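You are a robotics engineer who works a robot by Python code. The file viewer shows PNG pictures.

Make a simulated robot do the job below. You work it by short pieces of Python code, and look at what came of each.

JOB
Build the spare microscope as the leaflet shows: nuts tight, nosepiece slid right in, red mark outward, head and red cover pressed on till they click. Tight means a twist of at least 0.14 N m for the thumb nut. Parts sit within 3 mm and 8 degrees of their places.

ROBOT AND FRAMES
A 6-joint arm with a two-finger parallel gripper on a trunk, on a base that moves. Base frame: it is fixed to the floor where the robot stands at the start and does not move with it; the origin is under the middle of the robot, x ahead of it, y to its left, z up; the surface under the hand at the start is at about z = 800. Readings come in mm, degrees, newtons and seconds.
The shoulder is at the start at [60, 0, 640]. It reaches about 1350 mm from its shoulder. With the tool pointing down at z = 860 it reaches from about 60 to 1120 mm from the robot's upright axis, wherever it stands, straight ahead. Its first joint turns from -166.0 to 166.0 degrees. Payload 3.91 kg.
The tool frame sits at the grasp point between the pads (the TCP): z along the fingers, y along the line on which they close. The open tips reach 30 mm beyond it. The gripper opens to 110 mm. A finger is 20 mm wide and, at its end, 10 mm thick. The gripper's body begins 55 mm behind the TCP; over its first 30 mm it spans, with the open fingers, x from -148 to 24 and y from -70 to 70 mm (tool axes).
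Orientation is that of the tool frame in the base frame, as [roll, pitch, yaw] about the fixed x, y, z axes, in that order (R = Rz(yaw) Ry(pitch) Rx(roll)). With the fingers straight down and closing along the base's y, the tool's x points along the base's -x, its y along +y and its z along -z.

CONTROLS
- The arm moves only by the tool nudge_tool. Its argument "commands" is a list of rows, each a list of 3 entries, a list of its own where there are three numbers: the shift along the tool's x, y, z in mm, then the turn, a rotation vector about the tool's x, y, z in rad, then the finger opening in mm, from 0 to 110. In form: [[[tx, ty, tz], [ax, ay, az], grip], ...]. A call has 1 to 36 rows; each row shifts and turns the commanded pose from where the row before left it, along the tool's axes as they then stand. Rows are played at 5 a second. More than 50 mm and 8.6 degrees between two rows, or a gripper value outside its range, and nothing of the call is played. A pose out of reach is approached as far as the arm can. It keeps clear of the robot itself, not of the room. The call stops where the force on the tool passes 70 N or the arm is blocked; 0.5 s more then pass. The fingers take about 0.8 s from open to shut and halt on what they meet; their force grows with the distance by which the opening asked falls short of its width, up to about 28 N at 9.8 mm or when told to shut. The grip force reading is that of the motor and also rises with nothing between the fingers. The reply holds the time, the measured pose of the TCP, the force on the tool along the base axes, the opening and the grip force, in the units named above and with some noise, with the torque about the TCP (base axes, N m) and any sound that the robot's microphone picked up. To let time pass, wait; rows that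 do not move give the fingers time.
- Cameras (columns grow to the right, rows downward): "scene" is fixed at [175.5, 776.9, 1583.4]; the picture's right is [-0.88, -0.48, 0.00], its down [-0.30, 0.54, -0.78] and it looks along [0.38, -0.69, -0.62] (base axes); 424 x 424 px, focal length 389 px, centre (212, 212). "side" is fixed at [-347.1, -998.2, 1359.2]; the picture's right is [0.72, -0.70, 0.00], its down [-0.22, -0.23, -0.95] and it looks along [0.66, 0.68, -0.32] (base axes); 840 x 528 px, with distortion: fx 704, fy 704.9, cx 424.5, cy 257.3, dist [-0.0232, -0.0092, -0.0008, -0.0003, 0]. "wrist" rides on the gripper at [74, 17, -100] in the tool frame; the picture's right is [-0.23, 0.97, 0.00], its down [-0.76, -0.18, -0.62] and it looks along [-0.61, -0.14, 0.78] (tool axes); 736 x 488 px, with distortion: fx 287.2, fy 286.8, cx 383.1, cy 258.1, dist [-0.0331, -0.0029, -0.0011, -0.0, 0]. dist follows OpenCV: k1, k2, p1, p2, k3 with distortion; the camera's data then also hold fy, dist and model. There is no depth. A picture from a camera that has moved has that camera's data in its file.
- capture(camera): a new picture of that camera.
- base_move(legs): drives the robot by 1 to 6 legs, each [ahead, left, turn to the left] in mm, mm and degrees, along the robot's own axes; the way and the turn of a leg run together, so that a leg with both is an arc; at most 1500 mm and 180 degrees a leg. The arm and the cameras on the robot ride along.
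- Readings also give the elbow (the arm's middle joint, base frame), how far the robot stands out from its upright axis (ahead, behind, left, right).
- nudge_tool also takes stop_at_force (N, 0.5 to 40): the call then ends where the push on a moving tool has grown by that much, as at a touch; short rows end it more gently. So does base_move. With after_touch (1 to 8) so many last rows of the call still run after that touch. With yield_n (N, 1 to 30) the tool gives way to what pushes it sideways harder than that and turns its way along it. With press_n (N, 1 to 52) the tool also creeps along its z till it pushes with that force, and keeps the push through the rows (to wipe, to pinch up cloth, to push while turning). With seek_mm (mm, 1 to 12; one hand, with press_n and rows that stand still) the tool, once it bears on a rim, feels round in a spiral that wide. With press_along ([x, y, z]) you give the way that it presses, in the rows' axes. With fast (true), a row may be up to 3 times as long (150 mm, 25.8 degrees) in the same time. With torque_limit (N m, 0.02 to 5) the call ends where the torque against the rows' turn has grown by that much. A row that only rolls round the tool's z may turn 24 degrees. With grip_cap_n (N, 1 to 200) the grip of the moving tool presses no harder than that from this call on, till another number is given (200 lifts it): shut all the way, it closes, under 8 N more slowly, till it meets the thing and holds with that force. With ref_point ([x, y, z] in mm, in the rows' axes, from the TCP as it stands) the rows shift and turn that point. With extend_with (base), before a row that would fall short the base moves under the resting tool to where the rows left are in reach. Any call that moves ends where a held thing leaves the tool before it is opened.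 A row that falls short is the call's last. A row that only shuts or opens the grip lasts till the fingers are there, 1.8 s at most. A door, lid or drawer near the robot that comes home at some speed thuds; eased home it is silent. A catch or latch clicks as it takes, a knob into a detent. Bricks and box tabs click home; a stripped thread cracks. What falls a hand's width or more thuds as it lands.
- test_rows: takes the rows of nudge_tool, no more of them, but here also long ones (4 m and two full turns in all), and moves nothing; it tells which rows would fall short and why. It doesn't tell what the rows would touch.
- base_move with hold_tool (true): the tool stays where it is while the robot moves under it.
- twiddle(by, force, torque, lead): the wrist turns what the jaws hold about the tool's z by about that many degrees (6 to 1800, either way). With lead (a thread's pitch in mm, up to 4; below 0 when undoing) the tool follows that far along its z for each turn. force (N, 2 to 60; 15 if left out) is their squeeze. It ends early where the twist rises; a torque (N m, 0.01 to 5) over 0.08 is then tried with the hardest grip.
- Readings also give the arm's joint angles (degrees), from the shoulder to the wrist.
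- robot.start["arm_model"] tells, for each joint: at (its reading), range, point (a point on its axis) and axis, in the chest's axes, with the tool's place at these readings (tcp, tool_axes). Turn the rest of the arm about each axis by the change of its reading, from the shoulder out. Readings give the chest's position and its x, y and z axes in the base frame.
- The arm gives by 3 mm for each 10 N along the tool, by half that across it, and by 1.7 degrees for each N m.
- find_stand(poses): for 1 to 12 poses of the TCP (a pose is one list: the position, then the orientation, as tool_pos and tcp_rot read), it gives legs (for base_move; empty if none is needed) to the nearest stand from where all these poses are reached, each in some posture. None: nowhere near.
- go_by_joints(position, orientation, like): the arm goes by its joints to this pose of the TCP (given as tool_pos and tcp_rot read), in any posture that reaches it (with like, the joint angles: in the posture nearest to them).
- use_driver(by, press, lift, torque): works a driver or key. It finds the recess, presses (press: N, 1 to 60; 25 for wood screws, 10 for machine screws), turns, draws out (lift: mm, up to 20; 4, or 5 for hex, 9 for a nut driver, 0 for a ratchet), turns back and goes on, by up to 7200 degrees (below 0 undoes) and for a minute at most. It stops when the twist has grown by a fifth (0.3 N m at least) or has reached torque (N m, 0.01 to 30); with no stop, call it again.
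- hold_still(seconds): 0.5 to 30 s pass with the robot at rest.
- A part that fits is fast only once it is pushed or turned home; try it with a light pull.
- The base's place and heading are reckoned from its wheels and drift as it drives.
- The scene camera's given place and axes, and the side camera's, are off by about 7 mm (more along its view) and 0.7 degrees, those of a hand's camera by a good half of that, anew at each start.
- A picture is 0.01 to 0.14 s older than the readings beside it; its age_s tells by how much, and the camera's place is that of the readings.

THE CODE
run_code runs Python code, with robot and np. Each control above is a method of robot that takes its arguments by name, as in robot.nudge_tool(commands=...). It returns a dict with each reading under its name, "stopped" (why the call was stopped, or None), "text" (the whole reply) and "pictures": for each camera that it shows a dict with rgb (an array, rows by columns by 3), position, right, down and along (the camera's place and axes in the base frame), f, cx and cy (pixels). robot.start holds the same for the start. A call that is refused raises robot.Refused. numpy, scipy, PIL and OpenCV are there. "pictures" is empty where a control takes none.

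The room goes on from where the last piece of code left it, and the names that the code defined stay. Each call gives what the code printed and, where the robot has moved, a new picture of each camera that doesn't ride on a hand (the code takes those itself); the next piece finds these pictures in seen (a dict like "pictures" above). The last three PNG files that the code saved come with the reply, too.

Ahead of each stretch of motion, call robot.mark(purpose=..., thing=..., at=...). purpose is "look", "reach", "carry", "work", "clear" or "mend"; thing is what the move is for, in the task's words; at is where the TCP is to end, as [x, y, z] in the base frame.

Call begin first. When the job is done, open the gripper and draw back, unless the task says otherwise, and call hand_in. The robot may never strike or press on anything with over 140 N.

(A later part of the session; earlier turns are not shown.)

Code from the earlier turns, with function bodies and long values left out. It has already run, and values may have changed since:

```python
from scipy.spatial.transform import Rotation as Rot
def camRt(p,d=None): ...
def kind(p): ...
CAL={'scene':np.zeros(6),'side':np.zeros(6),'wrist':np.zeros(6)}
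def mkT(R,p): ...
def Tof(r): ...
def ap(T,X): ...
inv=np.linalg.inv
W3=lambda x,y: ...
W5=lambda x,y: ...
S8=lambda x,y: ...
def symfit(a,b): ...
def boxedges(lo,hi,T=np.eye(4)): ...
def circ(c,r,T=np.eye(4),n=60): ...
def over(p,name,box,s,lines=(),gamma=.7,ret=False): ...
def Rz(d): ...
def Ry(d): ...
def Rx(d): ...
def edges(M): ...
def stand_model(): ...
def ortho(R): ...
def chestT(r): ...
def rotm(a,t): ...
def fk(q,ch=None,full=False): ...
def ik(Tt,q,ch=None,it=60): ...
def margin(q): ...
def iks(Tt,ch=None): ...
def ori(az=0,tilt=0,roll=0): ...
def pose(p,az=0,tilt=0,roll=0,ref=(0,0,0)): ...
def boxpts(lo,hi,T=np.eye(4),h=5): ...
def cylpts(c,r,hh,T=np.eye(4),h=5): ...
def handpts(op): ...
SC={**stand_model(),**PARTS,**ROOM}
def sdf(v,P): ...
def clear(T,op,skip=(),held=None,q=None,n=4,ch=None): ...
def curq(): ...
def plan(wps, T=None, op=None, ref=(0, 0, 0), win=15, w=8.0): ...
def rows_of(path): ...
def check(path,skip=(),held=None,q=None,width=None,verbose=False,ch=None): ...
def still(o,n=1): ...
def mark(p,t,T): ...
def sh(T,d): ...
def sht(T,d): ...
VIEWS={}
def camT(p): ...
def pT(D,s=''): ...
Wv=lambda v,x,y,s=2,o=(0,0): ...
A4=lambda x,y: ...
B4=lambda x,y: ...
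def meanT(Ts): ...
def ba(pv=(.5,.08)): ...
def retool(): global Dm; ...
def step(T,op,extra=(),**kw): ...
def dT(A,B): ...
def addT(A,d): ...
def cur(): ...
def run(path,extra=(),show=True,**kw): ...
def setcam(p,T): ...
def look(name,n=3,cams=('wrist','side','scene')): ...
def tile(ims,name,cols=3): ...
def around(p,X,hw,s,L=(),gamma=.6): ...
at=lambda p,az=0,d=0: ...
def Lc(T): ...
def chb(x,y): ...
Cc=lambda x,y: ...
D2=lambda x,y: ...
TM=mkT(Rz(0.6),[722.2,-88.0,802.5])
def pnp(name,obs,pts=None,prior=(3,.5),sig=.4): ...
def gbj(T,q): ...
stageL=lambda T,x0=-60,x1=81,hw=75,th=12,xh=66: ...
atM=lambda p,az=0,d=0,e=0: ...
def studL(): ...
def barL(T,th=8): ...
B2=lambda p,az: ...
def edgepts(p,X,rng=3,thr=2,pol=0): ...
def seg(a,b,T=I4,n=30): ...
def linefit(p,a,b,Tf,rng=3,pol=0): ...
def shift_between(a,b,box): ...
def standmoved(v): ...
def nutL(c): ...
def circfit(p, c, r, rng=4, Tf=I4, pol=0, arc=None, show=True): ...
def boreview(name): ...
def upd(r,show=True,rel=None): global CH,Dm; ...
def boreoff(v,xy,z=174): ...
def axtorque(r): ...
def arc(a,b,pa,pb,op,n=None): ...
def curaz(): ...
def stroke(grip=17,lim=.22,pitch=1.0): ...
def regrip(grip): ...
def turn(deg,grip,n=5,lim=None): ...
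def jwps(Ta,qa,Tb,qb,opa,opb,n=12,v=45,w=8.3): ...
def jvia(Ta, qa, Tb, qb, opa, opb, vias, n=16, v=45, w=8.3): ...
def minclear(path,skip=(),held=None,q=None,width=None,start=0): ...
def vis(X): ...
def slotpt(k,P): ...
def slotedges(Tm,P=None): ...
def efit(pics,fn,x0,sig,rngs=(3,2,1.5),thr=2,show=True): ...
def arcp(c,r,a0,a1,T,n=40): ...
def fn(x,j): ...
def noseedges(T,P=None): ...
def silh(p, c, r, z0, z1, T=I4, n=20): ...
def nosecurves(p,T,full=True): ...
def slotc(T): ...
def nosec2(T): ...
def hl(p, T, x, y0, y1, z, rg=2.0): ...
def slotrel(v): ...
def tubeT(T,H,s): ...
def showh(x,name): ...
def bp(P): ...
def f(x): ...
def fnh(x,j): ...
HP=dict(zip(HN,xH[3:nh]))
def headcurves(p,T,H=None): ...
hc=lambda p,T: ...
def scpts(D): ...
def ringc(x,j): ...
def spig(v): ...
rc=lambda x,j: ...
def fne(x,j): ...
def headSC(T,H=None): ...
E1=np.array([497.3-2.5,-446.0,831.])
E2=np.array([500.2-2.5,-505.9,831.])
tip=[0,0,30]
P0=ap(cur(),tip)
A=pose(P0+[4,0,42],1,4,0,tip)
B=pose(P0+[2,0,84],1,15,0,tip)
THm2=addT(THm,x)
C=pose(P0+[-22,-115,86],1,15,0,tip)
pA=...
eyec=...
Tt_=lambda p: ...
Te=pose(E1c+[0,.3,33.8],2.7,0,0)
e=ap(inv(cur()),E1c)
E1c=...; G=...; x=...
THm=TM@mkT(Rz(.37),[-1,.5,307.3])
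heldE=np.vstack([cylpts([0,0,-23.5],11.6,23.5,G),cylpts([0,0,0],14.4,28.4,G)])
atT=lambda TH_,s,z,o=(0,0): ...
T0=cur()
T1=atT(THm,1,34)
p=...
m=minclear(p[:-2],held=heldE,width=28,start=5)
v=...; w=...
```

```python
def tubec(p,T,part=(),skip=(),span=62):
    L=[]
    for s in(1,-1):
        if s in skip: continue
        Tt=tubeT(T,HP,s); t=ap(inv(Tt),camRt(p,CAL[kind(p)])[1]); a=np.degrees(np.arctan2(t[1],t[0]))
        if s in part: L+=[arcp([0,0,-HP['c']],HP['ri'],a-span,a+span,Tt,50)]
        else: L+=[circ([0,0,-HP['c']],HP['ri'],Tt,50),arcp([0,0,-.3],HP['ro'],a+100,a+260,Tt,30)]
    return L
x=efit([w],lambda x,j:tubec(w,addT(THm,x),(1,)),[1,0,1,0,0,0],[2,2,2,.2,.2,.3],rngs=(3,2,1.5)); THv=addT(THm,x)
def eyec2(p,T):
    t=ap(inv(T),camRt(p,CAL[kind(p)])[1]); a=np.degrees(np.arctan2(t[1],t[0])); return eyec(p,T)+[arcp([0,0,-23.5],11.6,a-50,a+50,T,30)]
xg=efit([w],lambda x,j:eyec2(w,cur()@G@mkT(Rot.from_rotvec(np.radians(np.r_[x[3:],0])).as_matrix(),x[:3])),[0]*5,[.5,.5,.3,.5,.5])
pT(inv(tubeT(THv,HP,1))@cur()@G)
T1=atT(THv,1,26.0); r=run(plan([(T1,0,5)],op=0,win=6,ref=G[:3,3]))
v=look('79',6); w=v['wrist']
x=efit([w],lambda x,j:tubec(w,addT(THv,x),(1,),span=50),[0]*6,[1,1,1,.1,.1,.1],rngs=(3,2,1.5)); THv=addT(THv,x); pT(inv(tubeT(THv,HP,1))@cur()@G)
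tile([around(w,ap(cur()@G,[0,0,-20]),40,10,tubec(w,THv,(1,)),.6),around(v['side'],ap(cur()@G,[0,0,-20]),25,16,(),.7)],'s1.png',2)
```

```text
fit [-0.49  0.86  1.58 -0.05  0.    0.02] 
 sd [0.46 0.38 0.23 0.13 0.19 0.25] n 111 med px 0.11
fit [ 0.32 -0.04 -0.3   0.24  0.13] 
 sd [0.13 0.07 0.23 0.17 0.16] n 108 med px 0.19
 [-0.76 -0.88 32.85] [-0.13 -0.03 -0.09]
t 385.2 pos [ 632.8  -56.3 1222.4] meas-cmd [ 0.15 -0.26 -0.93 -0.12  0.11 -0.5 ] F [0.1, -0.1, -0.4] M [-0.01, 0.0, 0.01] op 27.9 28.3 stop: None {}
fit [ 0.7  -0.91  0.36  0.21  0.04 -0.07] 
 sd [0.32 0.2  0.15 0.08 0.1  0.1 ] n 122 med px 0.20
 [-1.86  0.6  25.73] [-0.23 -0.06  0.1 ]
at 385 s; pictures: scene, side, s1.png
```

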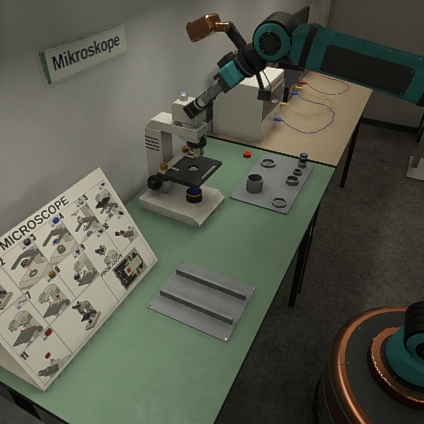

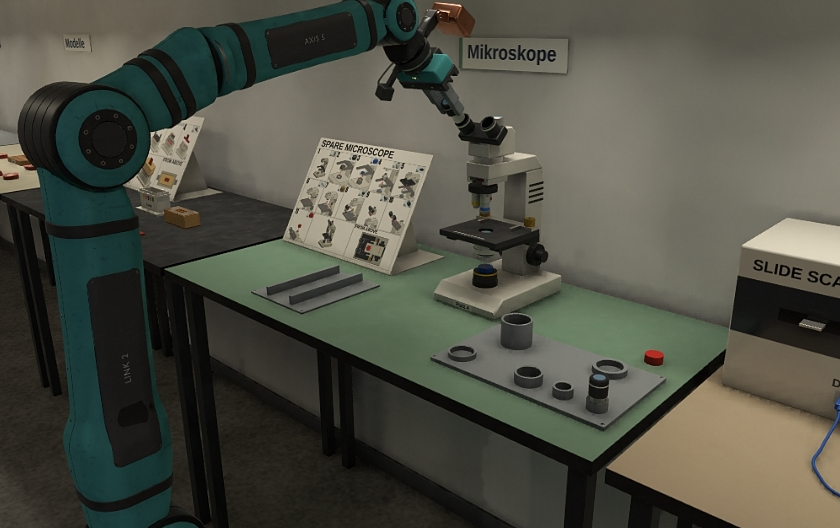

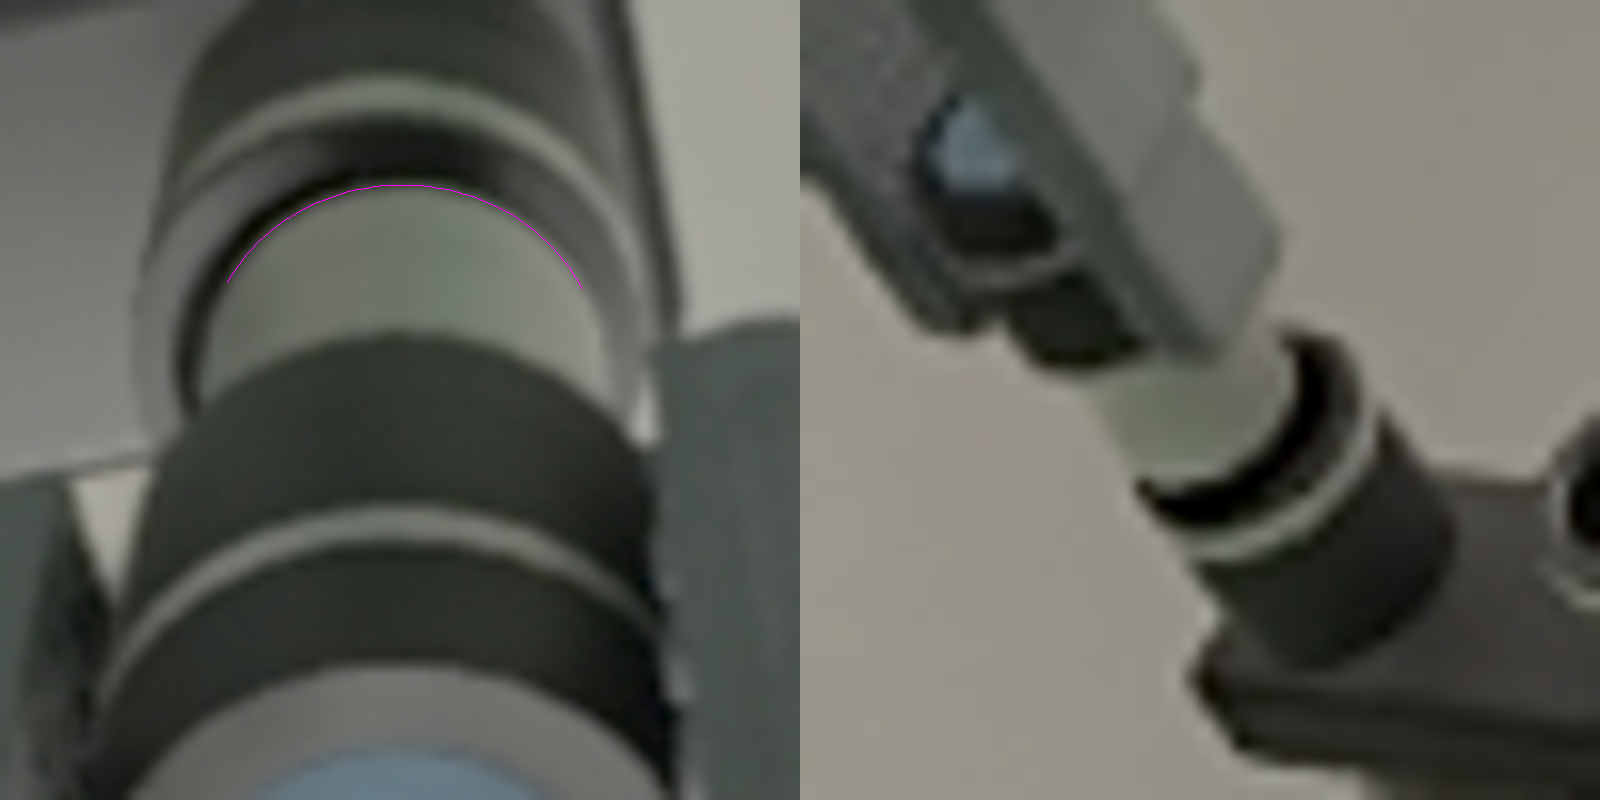

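```python
w78=VIEWS['78']['wrist']; x78=efit([w78],lambda x,j:tubec(w78,addT(THm,x),(1,)),[1,0,1,0,0,0],[2,2,2,.2,.2,.3],rngs=(3,2,1.5),show=False); TH78=addT(THm,x78)
def bandc(p,T,rb,zb,ss=(1,-1)):
    L=[]
    for s in ss:
        Tt=tubeT(T,HP,s); t=ap(inv(Tt),camRt(p,CAL[kind(p)])[1]); a=np.degrees(np.arctan2(t[1],t[0])); L+=[arcp([0,0,zb],rb,a-60,a+60,Tt,50)]
    return L
xb=efit([w78],lambda x,j:bandc(w78,TH78,*x),[15.6,-6.5],[.3,2],rngs=(1.5,1.5))
x=efit([w],lambda x,j:tubec(w,addT(TH78,x),skip=(1,))+bandc(w,addT(TH78,x),*xb),[0]*6,[1,1,1,.1,.1,.1],rngs=(2,1.5,1.5)); THv=addT(TH78,x); pT(inv(tubeT(THv,HP,1))@cur()@G)
around(w,ap(THv,[-44,0,71]),80,10,tubec(w,THv)+bandc(w,THv,*xb),.6).crop((0,300,1600,1200)).save('s1.png')
```

```text
fit [15.51 -6.29] 
 sd [0.15 0.37] n 96 med px 0.11
fit [ 1.47 -1.75 -0.59  0.03  0.01  0.02] 
 sd [0.28 0.18 0.14 0.07 0.1  0.09] n 159 med px 0.10
 [-1.57  1.28 26.96] [-0.17 -0.03 -0.08]
at 385 s; pictures: s1.png
```

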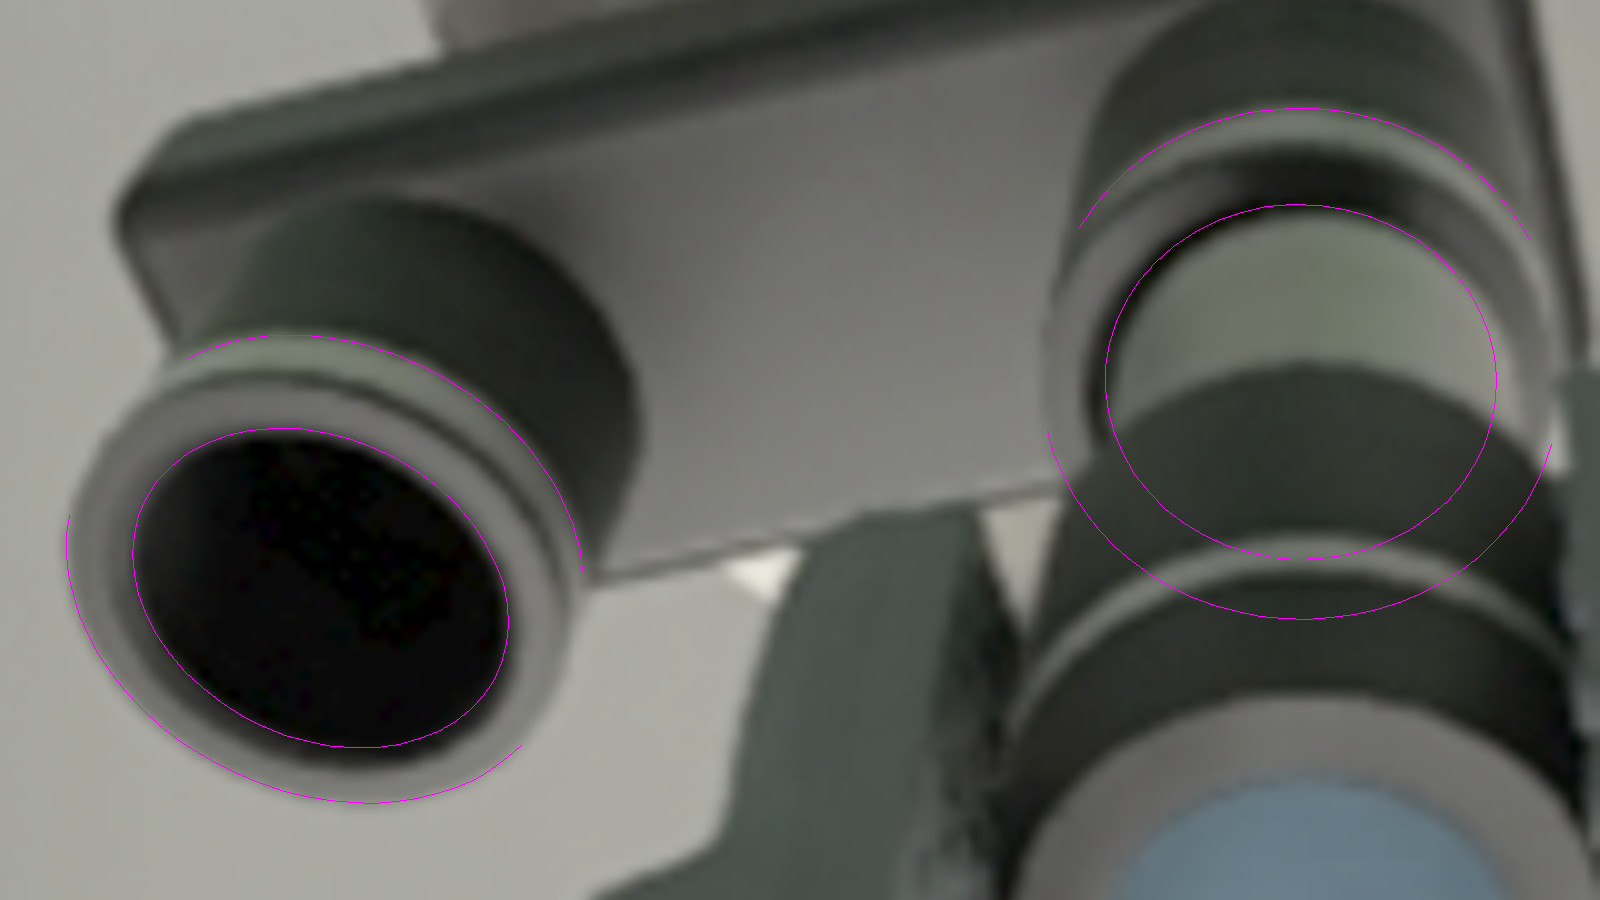

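```python
G=G@Tt_([.25,0,-.2])
def tuberel(s,name,other=True):
    global THv,v,w
    v=look(name,6); w=v['wrist']
    fn_=(lambda x,j:tubec(w,addT(THv,x),skip=(s,))+bandc(w,addT(THv,x),*xb)) if other else (lambda x,j:bandc(w,addT(THv,x),*xb)+extrac(w,addT(THv,x)))
    x=efit([w],fn_,[0]*6,[1,1,1,.1,.1,.1],rngs=(2.5,1.5,1.5)); THv=addT(THv,x); D=inv(tubeT(THv,HP,s))@cur()@G; pT(D,'in tube'); return D[:3,3]
Rt=tubeT(THv,HP,1)[:3,:3]
r=step(sh(cur(),Rt@[1.0,-1.0,-2]),0); e=tuberel(1,'80')
if np.hypot(*e[:2])<.9:
    T=cur(); d=-e*[.6,.6,0]
    r=run([(T,0)]+[(sh(T,Rt@(d+[0,0,-z])),0) for z in(1.2,2.5,4,6,8.5,11.5,15,18,20.5,22.5,24,25.2)],stop_at_force=6)
    e=tuberel(1,'81')
tile([around(w,ap(cur()@G,[0,0,-10]),50,8,bandc(w,THv,*xb),.6),around(v['side'],ap(cur()@G,[0,0,-10]),25,16,(),.7)],'s1.png',2)
```

```text
t 385.8 pos [ 635.6  -57.  1221.8] meas-cmd [ 1.05  0.09 -0.54 -0.18  0.19 -0.55] F [0.3, 0.0, -0.3] M [0.0, 0.02, -0.01] op 27.9 27.6 stop: None {}
fit [ 0.27  0.15 -0.23  0.   -0.01 -0.01] 
 sd [0.28 0.19 0.14 0.07 0.1  0.09] n 156 med px 0.10
in tube [ 0.27  0.32 24.73] [-0.25  0.04 -0.08]
t 388.7 pos [ 653.3  -56.4 1204.4] meas-cmd [ 0.85  0.41 -0.04 -0.17  0.2  -0.53] F [-0.3, -0.4, -1.2] M [-0.02, 0.03, 0.0] op 27.9 27.9 stop: None {}
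fit [ 0.08  0.59 -0.28 -0.   -0.02 -0.02] 
 sd [0.24 0.17 0.11 0.07 0.1  0.09] n 163 med px 0.10
in tube [0.61 0.01 0.16] [-0.22  0.09 -0.06]
at 389 s; pictures: scene, side, s1.png
```

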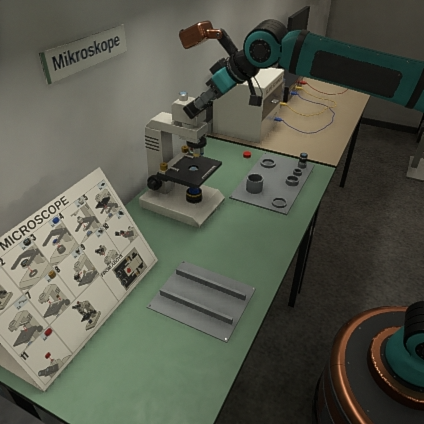

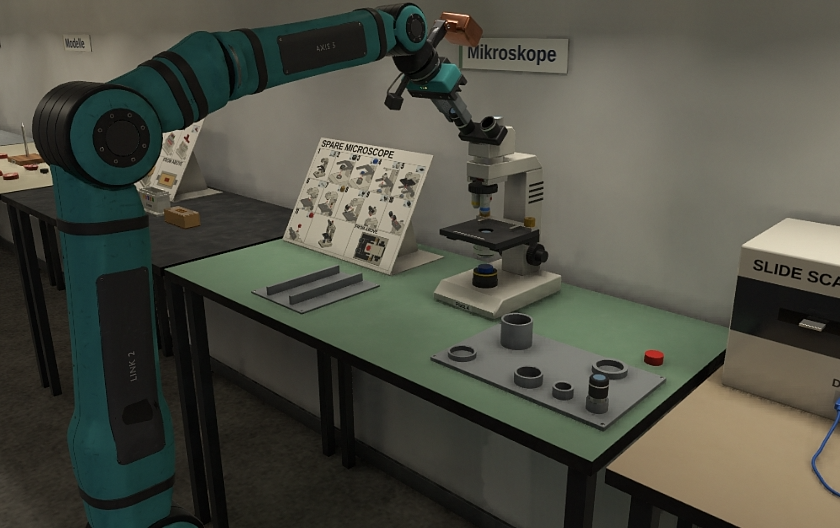

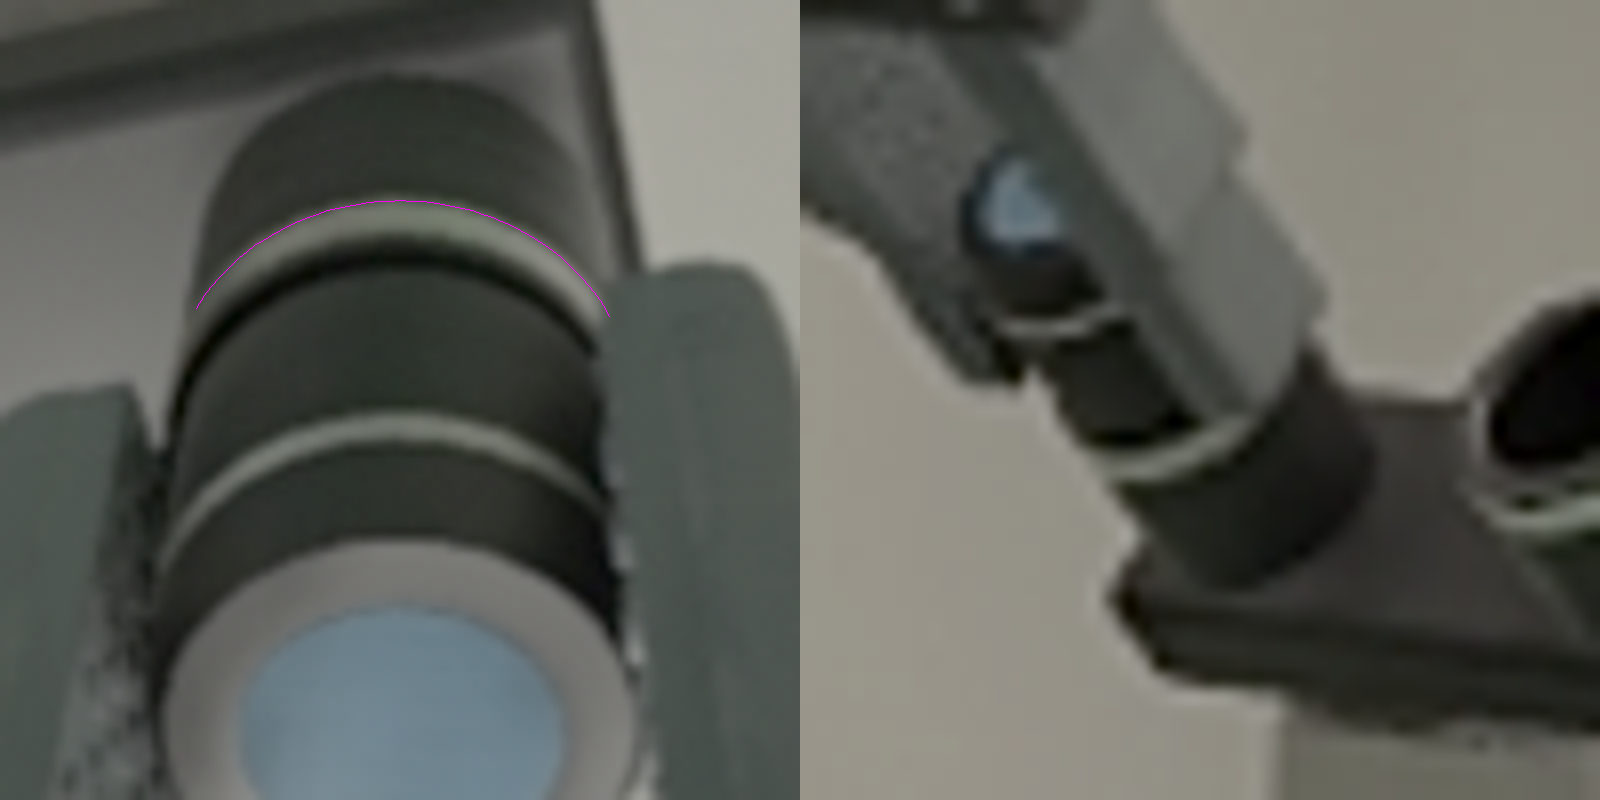

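```python
mark('work','first eyepiece',atT(THv,1,0)); T=cur()
r=run([(T,0)]+[(sh(T,Rt@[-.1,0,-z]),0) for z in(1.2,2.4)],still(0,2)); e=tuberel(1,'82')
xg=efit([w],lambda x,j:eyec(w,sht(cur()@G,x)),[0]*3,[.5,.5,.5])
```

```text
t 389.6 pos [ 653.   -56.7 1203.2] meas-cmd [-1.38  0.02  0.51 -0.09  0.14 -0.45] F [-3.4, -0.4, 2.1] M [0.01, 0.0, 0.03] op 27.9 28.5 stop: None {'mean force': [-2.07, -0.32, 2.43]}
fit [-0.56 -0.3  -0.35  0.   -0.03 -0.01] 
 sd [0.24 0.17 0.11 0.07 0.1  0.09] n 160 med px 0.10
in tube [ 0.26  0.13 -0.68] [-0.12  0.06 -0.06]
fit [-0.02 -0.11 -0.05] 
 sd [0.17 0.08 0.25] n 72 med px 0.21
at 390 s; pictures: scene, side
```

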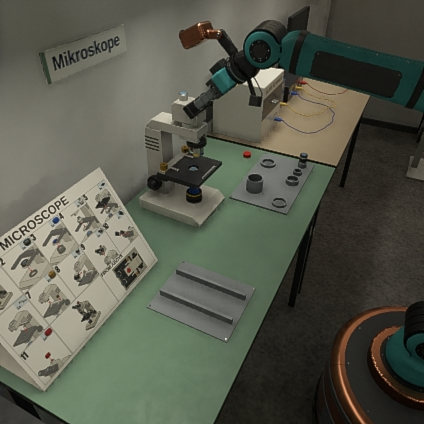

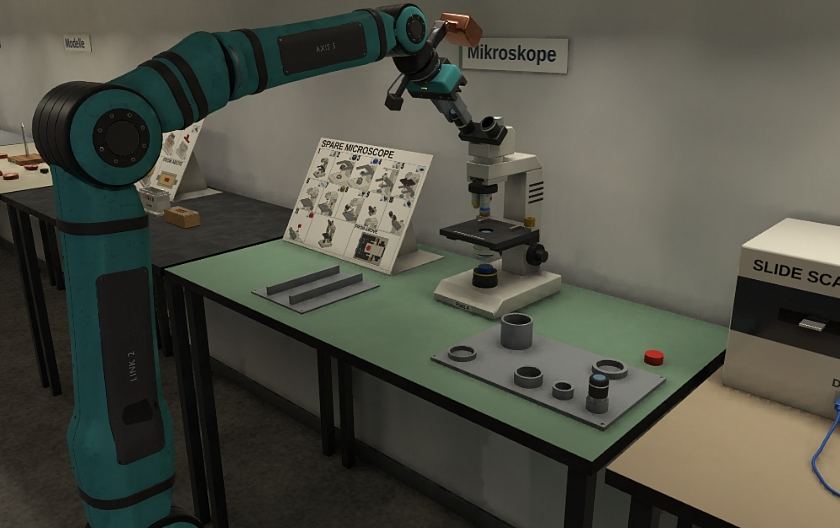

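```python
SC.update(headSC(THv)); SC['eyeL']=('c',np.array([0,0,0.]),14.5,28.4,tubeT(THv,HP,1))
E2c=E2+(E1c-E1); Te=pose(E2c+[.5,.3,33.8],2.7,0,0)
A=sht(cur(),[0,0,-48])
mk=lambda:plan([(A,44,20),(sh(A,[-25,-70,-5]),44,42),(sh(Te,[6,30,135]),44,46),(sh(Te,[0,0,70]),44,32),(sh(Te,[0,0,36]),44,22)],op=42,ref=tip)
pA=mk(); check(pA); m=minclear(pA[:-2],start=4); print(m)
if m[0]>12:
    mark('clear','first eyepiece',A); r=run([(cur(),0)],still(42,1))
    mark('reach','second eyepiece',Te); r=run(mk())
    v=look('83',6); w=v['wrist']; x=efit([w],lambda x,j:eyec(w,Tt_(E2c+x)),[0,0,0],[3,3,1],rngs=(5,3,1.5)); E2c=E2c+x
    tile([around(w,E2c,70,5.7,eyec(w,Tt_(E2c)),.6),around(v['side'],ap(TM,[-20,0,360]),50,8,(),.8)],'s1.png',2)
```

```text
rows 20 ikerr 0.0001 jointmargin 32 maxdq 5 qend [ 36.   9.   0.  97.   0.  74. -39.] [(5.4, 0, 'fR', 'tubeL'), (6.0, 0, 'fR', 'eyeL'), (6.2, 0, 'fL', 'tubeL'), (7.0, 0, 'fL', 'eyeL'), (12.6, 20, 'fL', 'eye2'), (13.7, 20, 'fR', 'eye2')]
(27.9, 'fL', 'eyeL', 4)
t 391.1 pos [ 653.1  -57.  1203.1] meas-cmd [-0.94 -0.46  0.22 -0.12  0.23 -0.48] F [0.2, -0.3, 0.2] M [-0.04, -0.03, -0.01] op 41.9 0.0 stop: None {'mean force': [-0.32, 0.22, 0.23]}
t 396.2 pos [ 500.9 -506.6  900.9] meas-cmd [-2.58  0.71  2.05 -0.04  0.15 -0.47] F [-0.1, 0.1, 0.4] M [-0.03, 0.0, -0.02] op 44.7 0.0 stop: None {}
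fit [0.07 1.45 0.37] 
 sd [0.21 0.08 0.44] n 77 med px 0.12
at 396 s; pictures: scene, side, s1.png
```

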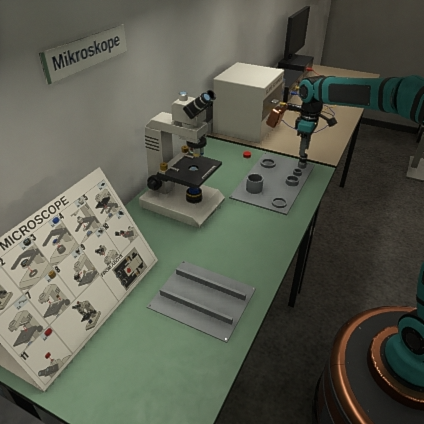

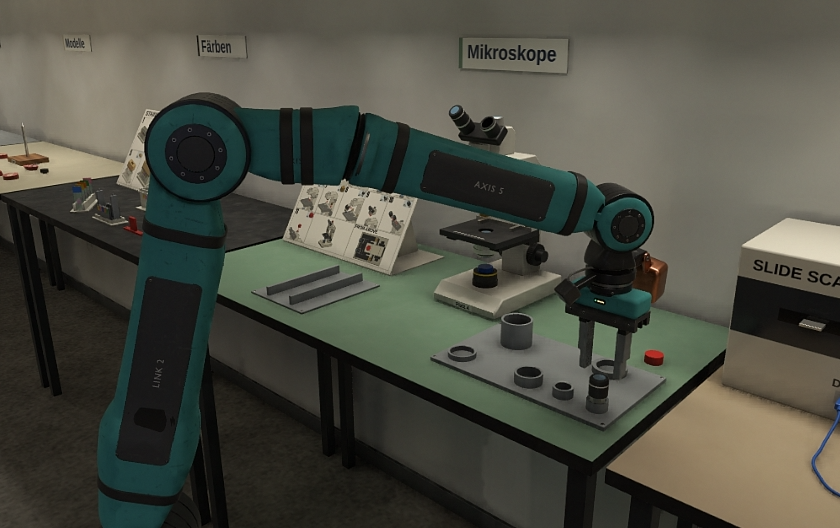

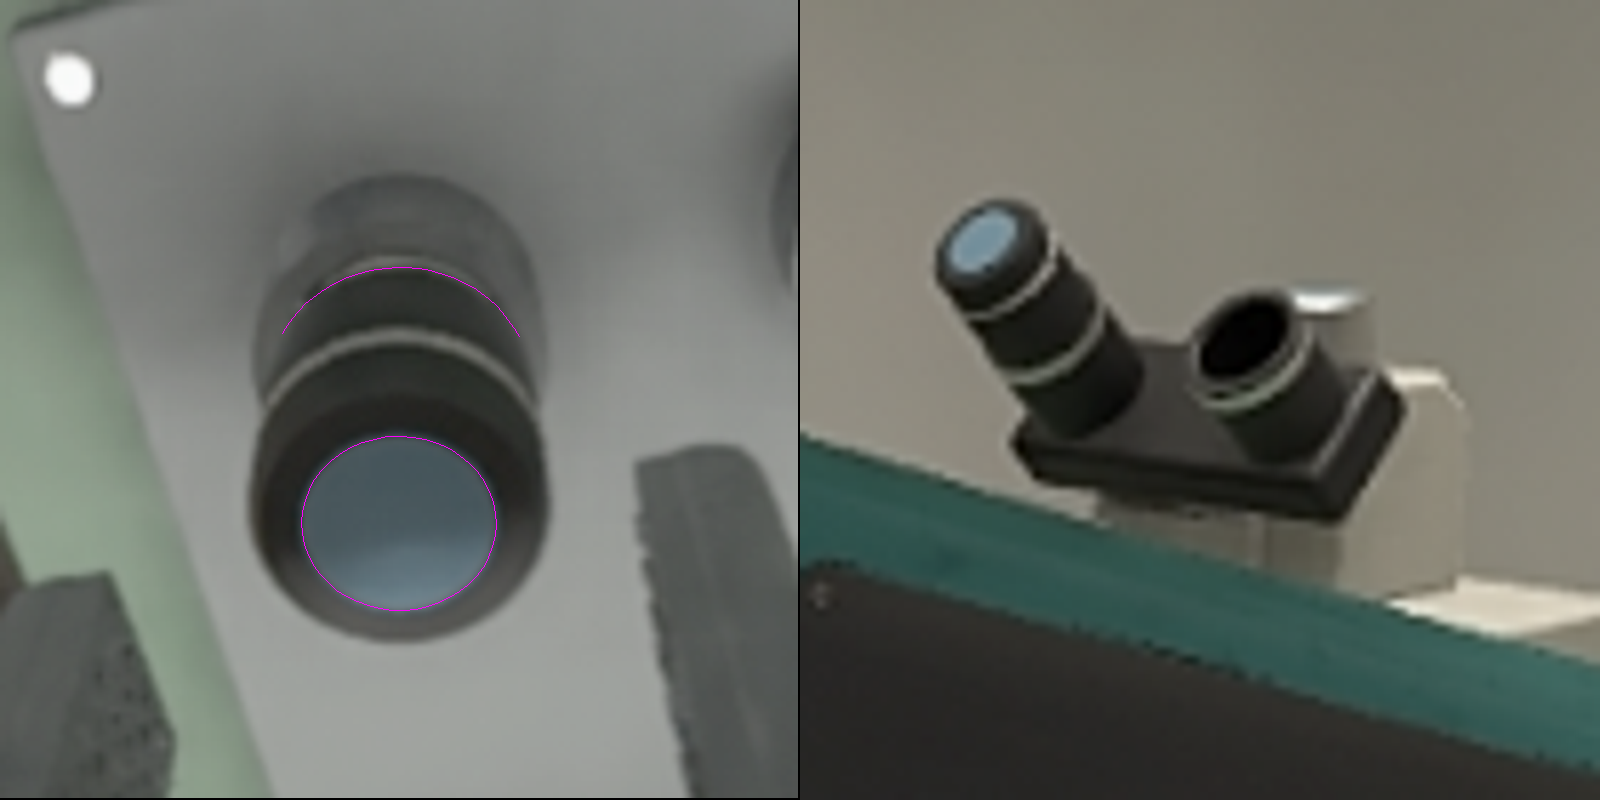

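```python
Te=pose(E2c+[.5,.3,33.8],2.7,0,0)
p=plan([(Te,40,13)],win=10); check(p)
r=run(p); v=look('84',4); w=v['wrist']; x=efit([w],lambda x,j:eyec(w,Tt_(E2c+x)),[0,0,0],[3,3,1],rngs=(5,3,1.5)); E2c=E2c+x; e=ap(inv(cur()),E2c); print(e)
if np.hypot(*e[:2])<3:
    dy=e[1]+.35
    r=step(sht(cur(),[0,dy*.7 if abs(dy)>.4 else 0,0]),0,still(0,1))
    v=look('85',6); w=v['wrist']; x=efit([w],lambda x,j:eyec(w,Tt_(E2c+x)),[0,0,0],[3,3,1],rngs=(5,3,1.5)); E2c=E2c+x
    G=inv(cur())@mkT(Rz(2.7),E2c); pT(G)
tile([around(w,E2c,80,5,eyec(w,Tt_(E2c)),.6),around(v['side'],E2c,40,10,(),.8)],'s1.png',2)
```

```text
rows 4 ikerr 0.0000 jointmargin 42 maxdq 1 qend [ 36.  10.   0. 101.  -0.  70. -38.] [(4.5, 4, 'fR', 'eye2'), (5.5, 4, 'fL', 'eye2'), (12.8, 4, 'fR', 'eye2H'), (13.1, 4, 'fL', 'eye2H'), (17.9, 4, 'fL', 'eye1H'), (27.5, 4, 'fL', 'tray')]
t 397.3 pos [ 498.9 -505.3  864.9] meas-cmd [-2.43  0.77  1.91  0.08  0.17 -0.43] F [0.1, 0.4, -0.2] M [0.03, -0.01, 0.01] op 41.9 0.0 stop: None {}
fit [-0.63 -0.75 -0.41] 
 sd [0.18 0.07 0.29] n 77 med px 0.09
[ 1.78 -1.13 34.12]
t 398.5 pos [ 499.1 -504.9  864.1] meas-cmd [-2.3   1.84  0.95 -0.23  0.16 -0.35] F [-1.0, 0.5, 2.6] M [0.04, 0.02, 0.02] op 27.6 27.7 stop: None {}
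fit [ 0.86  1.09 -0.15] 
 sd [0.18 0.07 0.28] n 78 med px 0.11
 [ 1.11 -0.31 33.45] [-179.87    0.01 -179.89]
at 399 s; pictures: scene, side, s1.png
```

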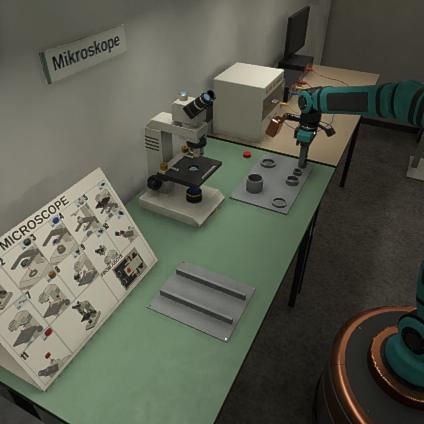

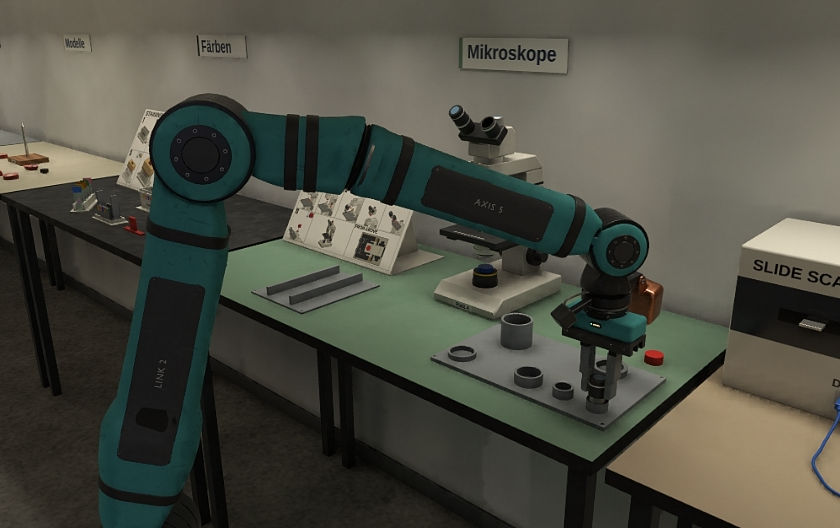

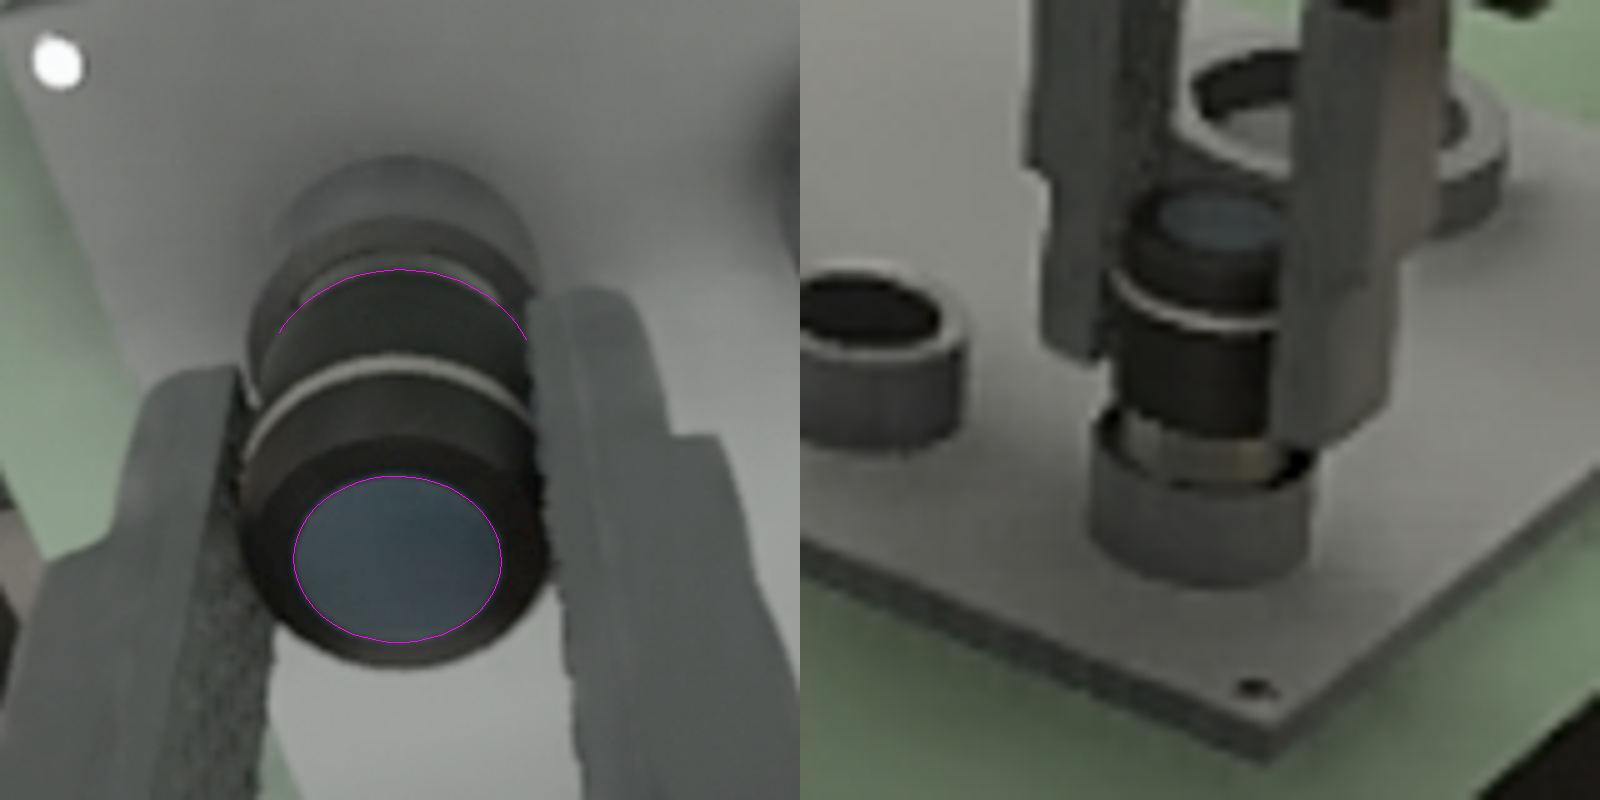

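```python
SC.pop('eye2',None); G=G@Tt_([.2,0,-.2])
heldE=np.vstack([cylpts([0,0,-23.5],11.6,23.5,G),cylpts([0,0,0],14.4,28.4,G)])
T0=cur(); T1=atT(THv,-1,31)
p=plan([(sh(T0,[0,0,6]),0,5),(sh(T0,[0,0,48]),0,22),(sh(atT(THv,-1,58),[-14,-14,-17]),0,46),(T1,0,17)],op=0,win=15,ref=G[:3,3])
check(p,held=heldE,width=28,skip=('eye2H',)); m=minclear(p[:-2],held=heldE,width=28,start=5); print(m)
extrac=lambda p,T:[circ([0,0,28.4-.6],9.1,tubeT(T,HP,1),50)]
if m[0]>10:
    mark('carry','second eyepiece',atT(THv,-1,0)); r=run(p); v=look('86',6); w=v['wrist']; pT(inv(tubeT(THv,HP,-1))@cur()@G)
    over(w,'s1.png',np.array([250,30,650,330]),4,tubec(w,THv,(-1,),(1,))+bandc(w,THv,*xb)+extrac(w,THv)+eyec2(w,cur()@G),.6)
```

```text
rows 18 ikerr 0.0000 jointmargin 41 maxdq 4 qend [ 1. -4.  0. 84.  2. 55. -3.] [(-0.6, 0, 'held', 'tray'), (4.9, 0, 'held', 'table'), (7.5, 18, 'held', 'tubeR'), (21.7, 0, 'fL', 'eye1H'), (25.8, 18, 'fL', 'eyeL'), (26.5, 0, 'fL', 'tray')]
(22.2, 'held', 'tubeR', 16)
t 403.3 pos [ 632.3 -122.  1229.1] meas-cmd [ 0.61  0.84  1.28  0.09  0.18 -0.39] F [0.5, -0.4, -0.5] M [-0.01, 0.05, 0.0] op 27.6 28.1 stop: None {}
 [ 0.74 -0.9  32.39] [ 0.14  0.01 -0.18]
at 403 s; pictures: scene, side, s1.png
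```

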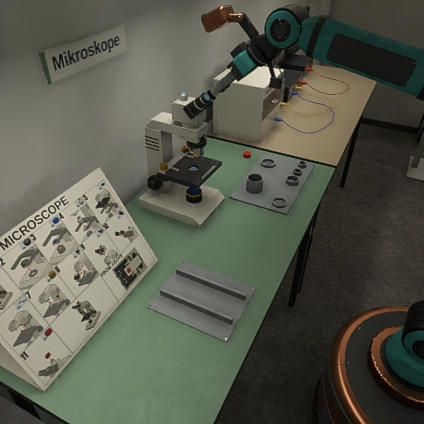

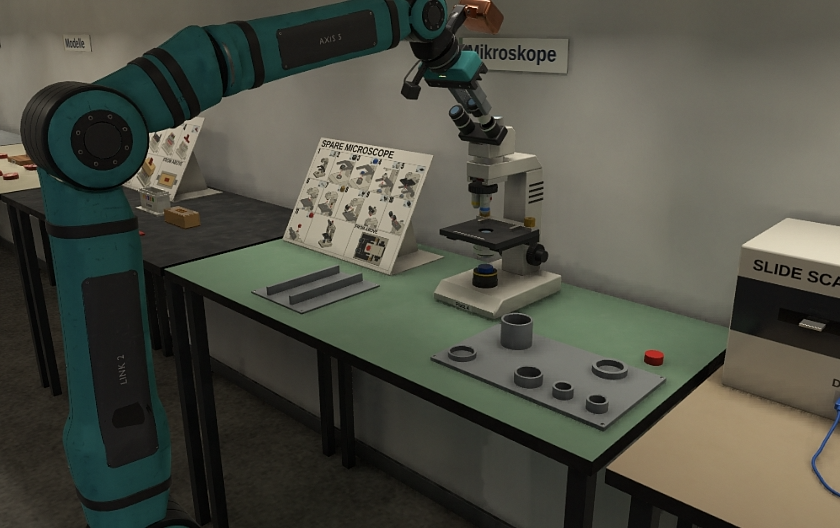

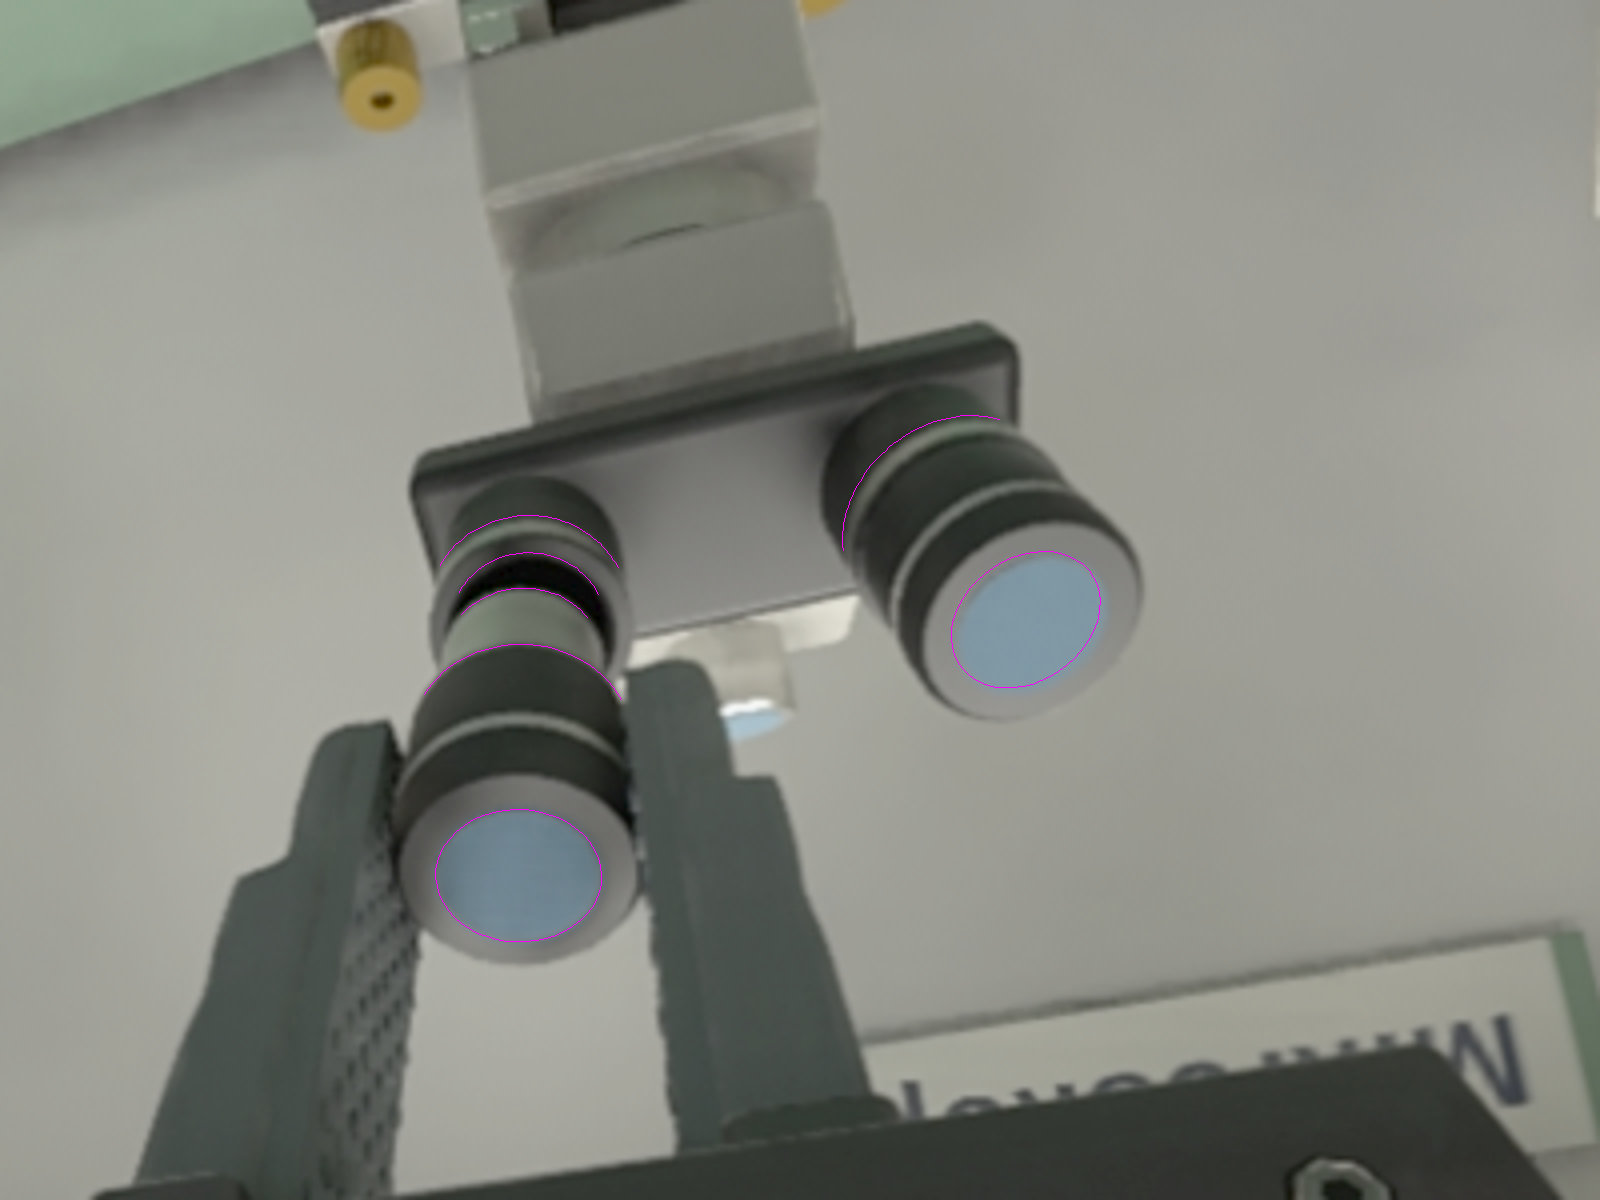

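```python
THv=sh(THv,[.4,.3,.4]); e=tuberel(-1,'86',False)
xg=efit([w],lambda x,j:eyec2(w,sht(cur()@G,x)),[0]*3,[.5,.5,.3]); G=G@Tt_(xg)
Rt=tubeT(THv,HP,-1)[:3,:3]
r=run(plan([(atT(THv,-1,25.6,(.3,.1)),0,5)],op=0,win=6,ref=G[:3,3])); e=tuberel(-1,'87',False)-[.3,.1,0]
if np.hypot(*e[:2])>.9:
    r=step(sh(cur(),Rt@(-e*[.8,.8,0]+[0,0,min(0,24.6-e[2])])),0); e=tuberel(-1,'88',False)-[.3,.1,0]
if np.hypot(*e[:2])<.9:
    T=cur(); d=-e*[.6,.6,0]; Z=e[2]
    r=run([(T,0)]+[(sh(T,Rt@(d+[0,0,-z])),0) for z in(1.3,2.7,4.3,6.3,9,12,15.5,19,22,Z-1,Z+.8)],stop_at_force=6)
    e=tuberel(-1,'89',False)
tile([around(w,ap(cur()@G,[0,0,-10]),50,8,bandc(w,THv,*xb),.6),around(v['side'],ap(cur()@G,[0,0,-10]),25,16,(),.7)],'s1.png',2)
```

```text
fit [-0.6   0.05  0.55 -0.05  0.01 -0.06] 
 sd [0.27 0.15 0.15 0.06 0.09 0.09] n 138 med px 0.11
in tube [ 0.2  -1.39 31.55] [ 0.22  0.   -0.17]
fit [ 0.1  -0.11 -0.08] 
 sd [0.11 0.06 0.19] n 109 med px 0.11
t 404.0 pos [ 636.1 -120.2 1224.4] meas-cmd [ 0.28  0.93  0.31 -0.17  0.   -0.33] F [-0.4, 1.2, -0.7] M [0.02, 0.0, 0.01] op 27.6 28.2 stop: None {}
fit [ 0.29  0.31 -0.36 -0.04  0.03 -0.06] 
 sd [0.25 0.14 0.14 0.06 0.09 0.09] n 140 med px 0.11
in tube [-0.29 -0.43 25.87] [-0.03 -0.18  0.18]
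t 406.5 pos [ 655.3 -120.1 1205.4] meas-cmd [ 0.4   0.16 -0.04 -0.13  0.12 -0.37] F [-1.3, 0.0, 0.7] M [0.02, 0.06, -0.01] op 27.6 27.8 stop: None {}
fit [-0.36 -0.68 -0.77  0.02 -0.   -0.  ] 
 sd [0.2  0.13 0.11 0.06 0.09 0.09] n 138 med px 0.12
in tube [ 0.62  0.07 -0.81] [-0.05 -0.1   0.17]
at 407 s; pictures: scene, side, s1.png
```

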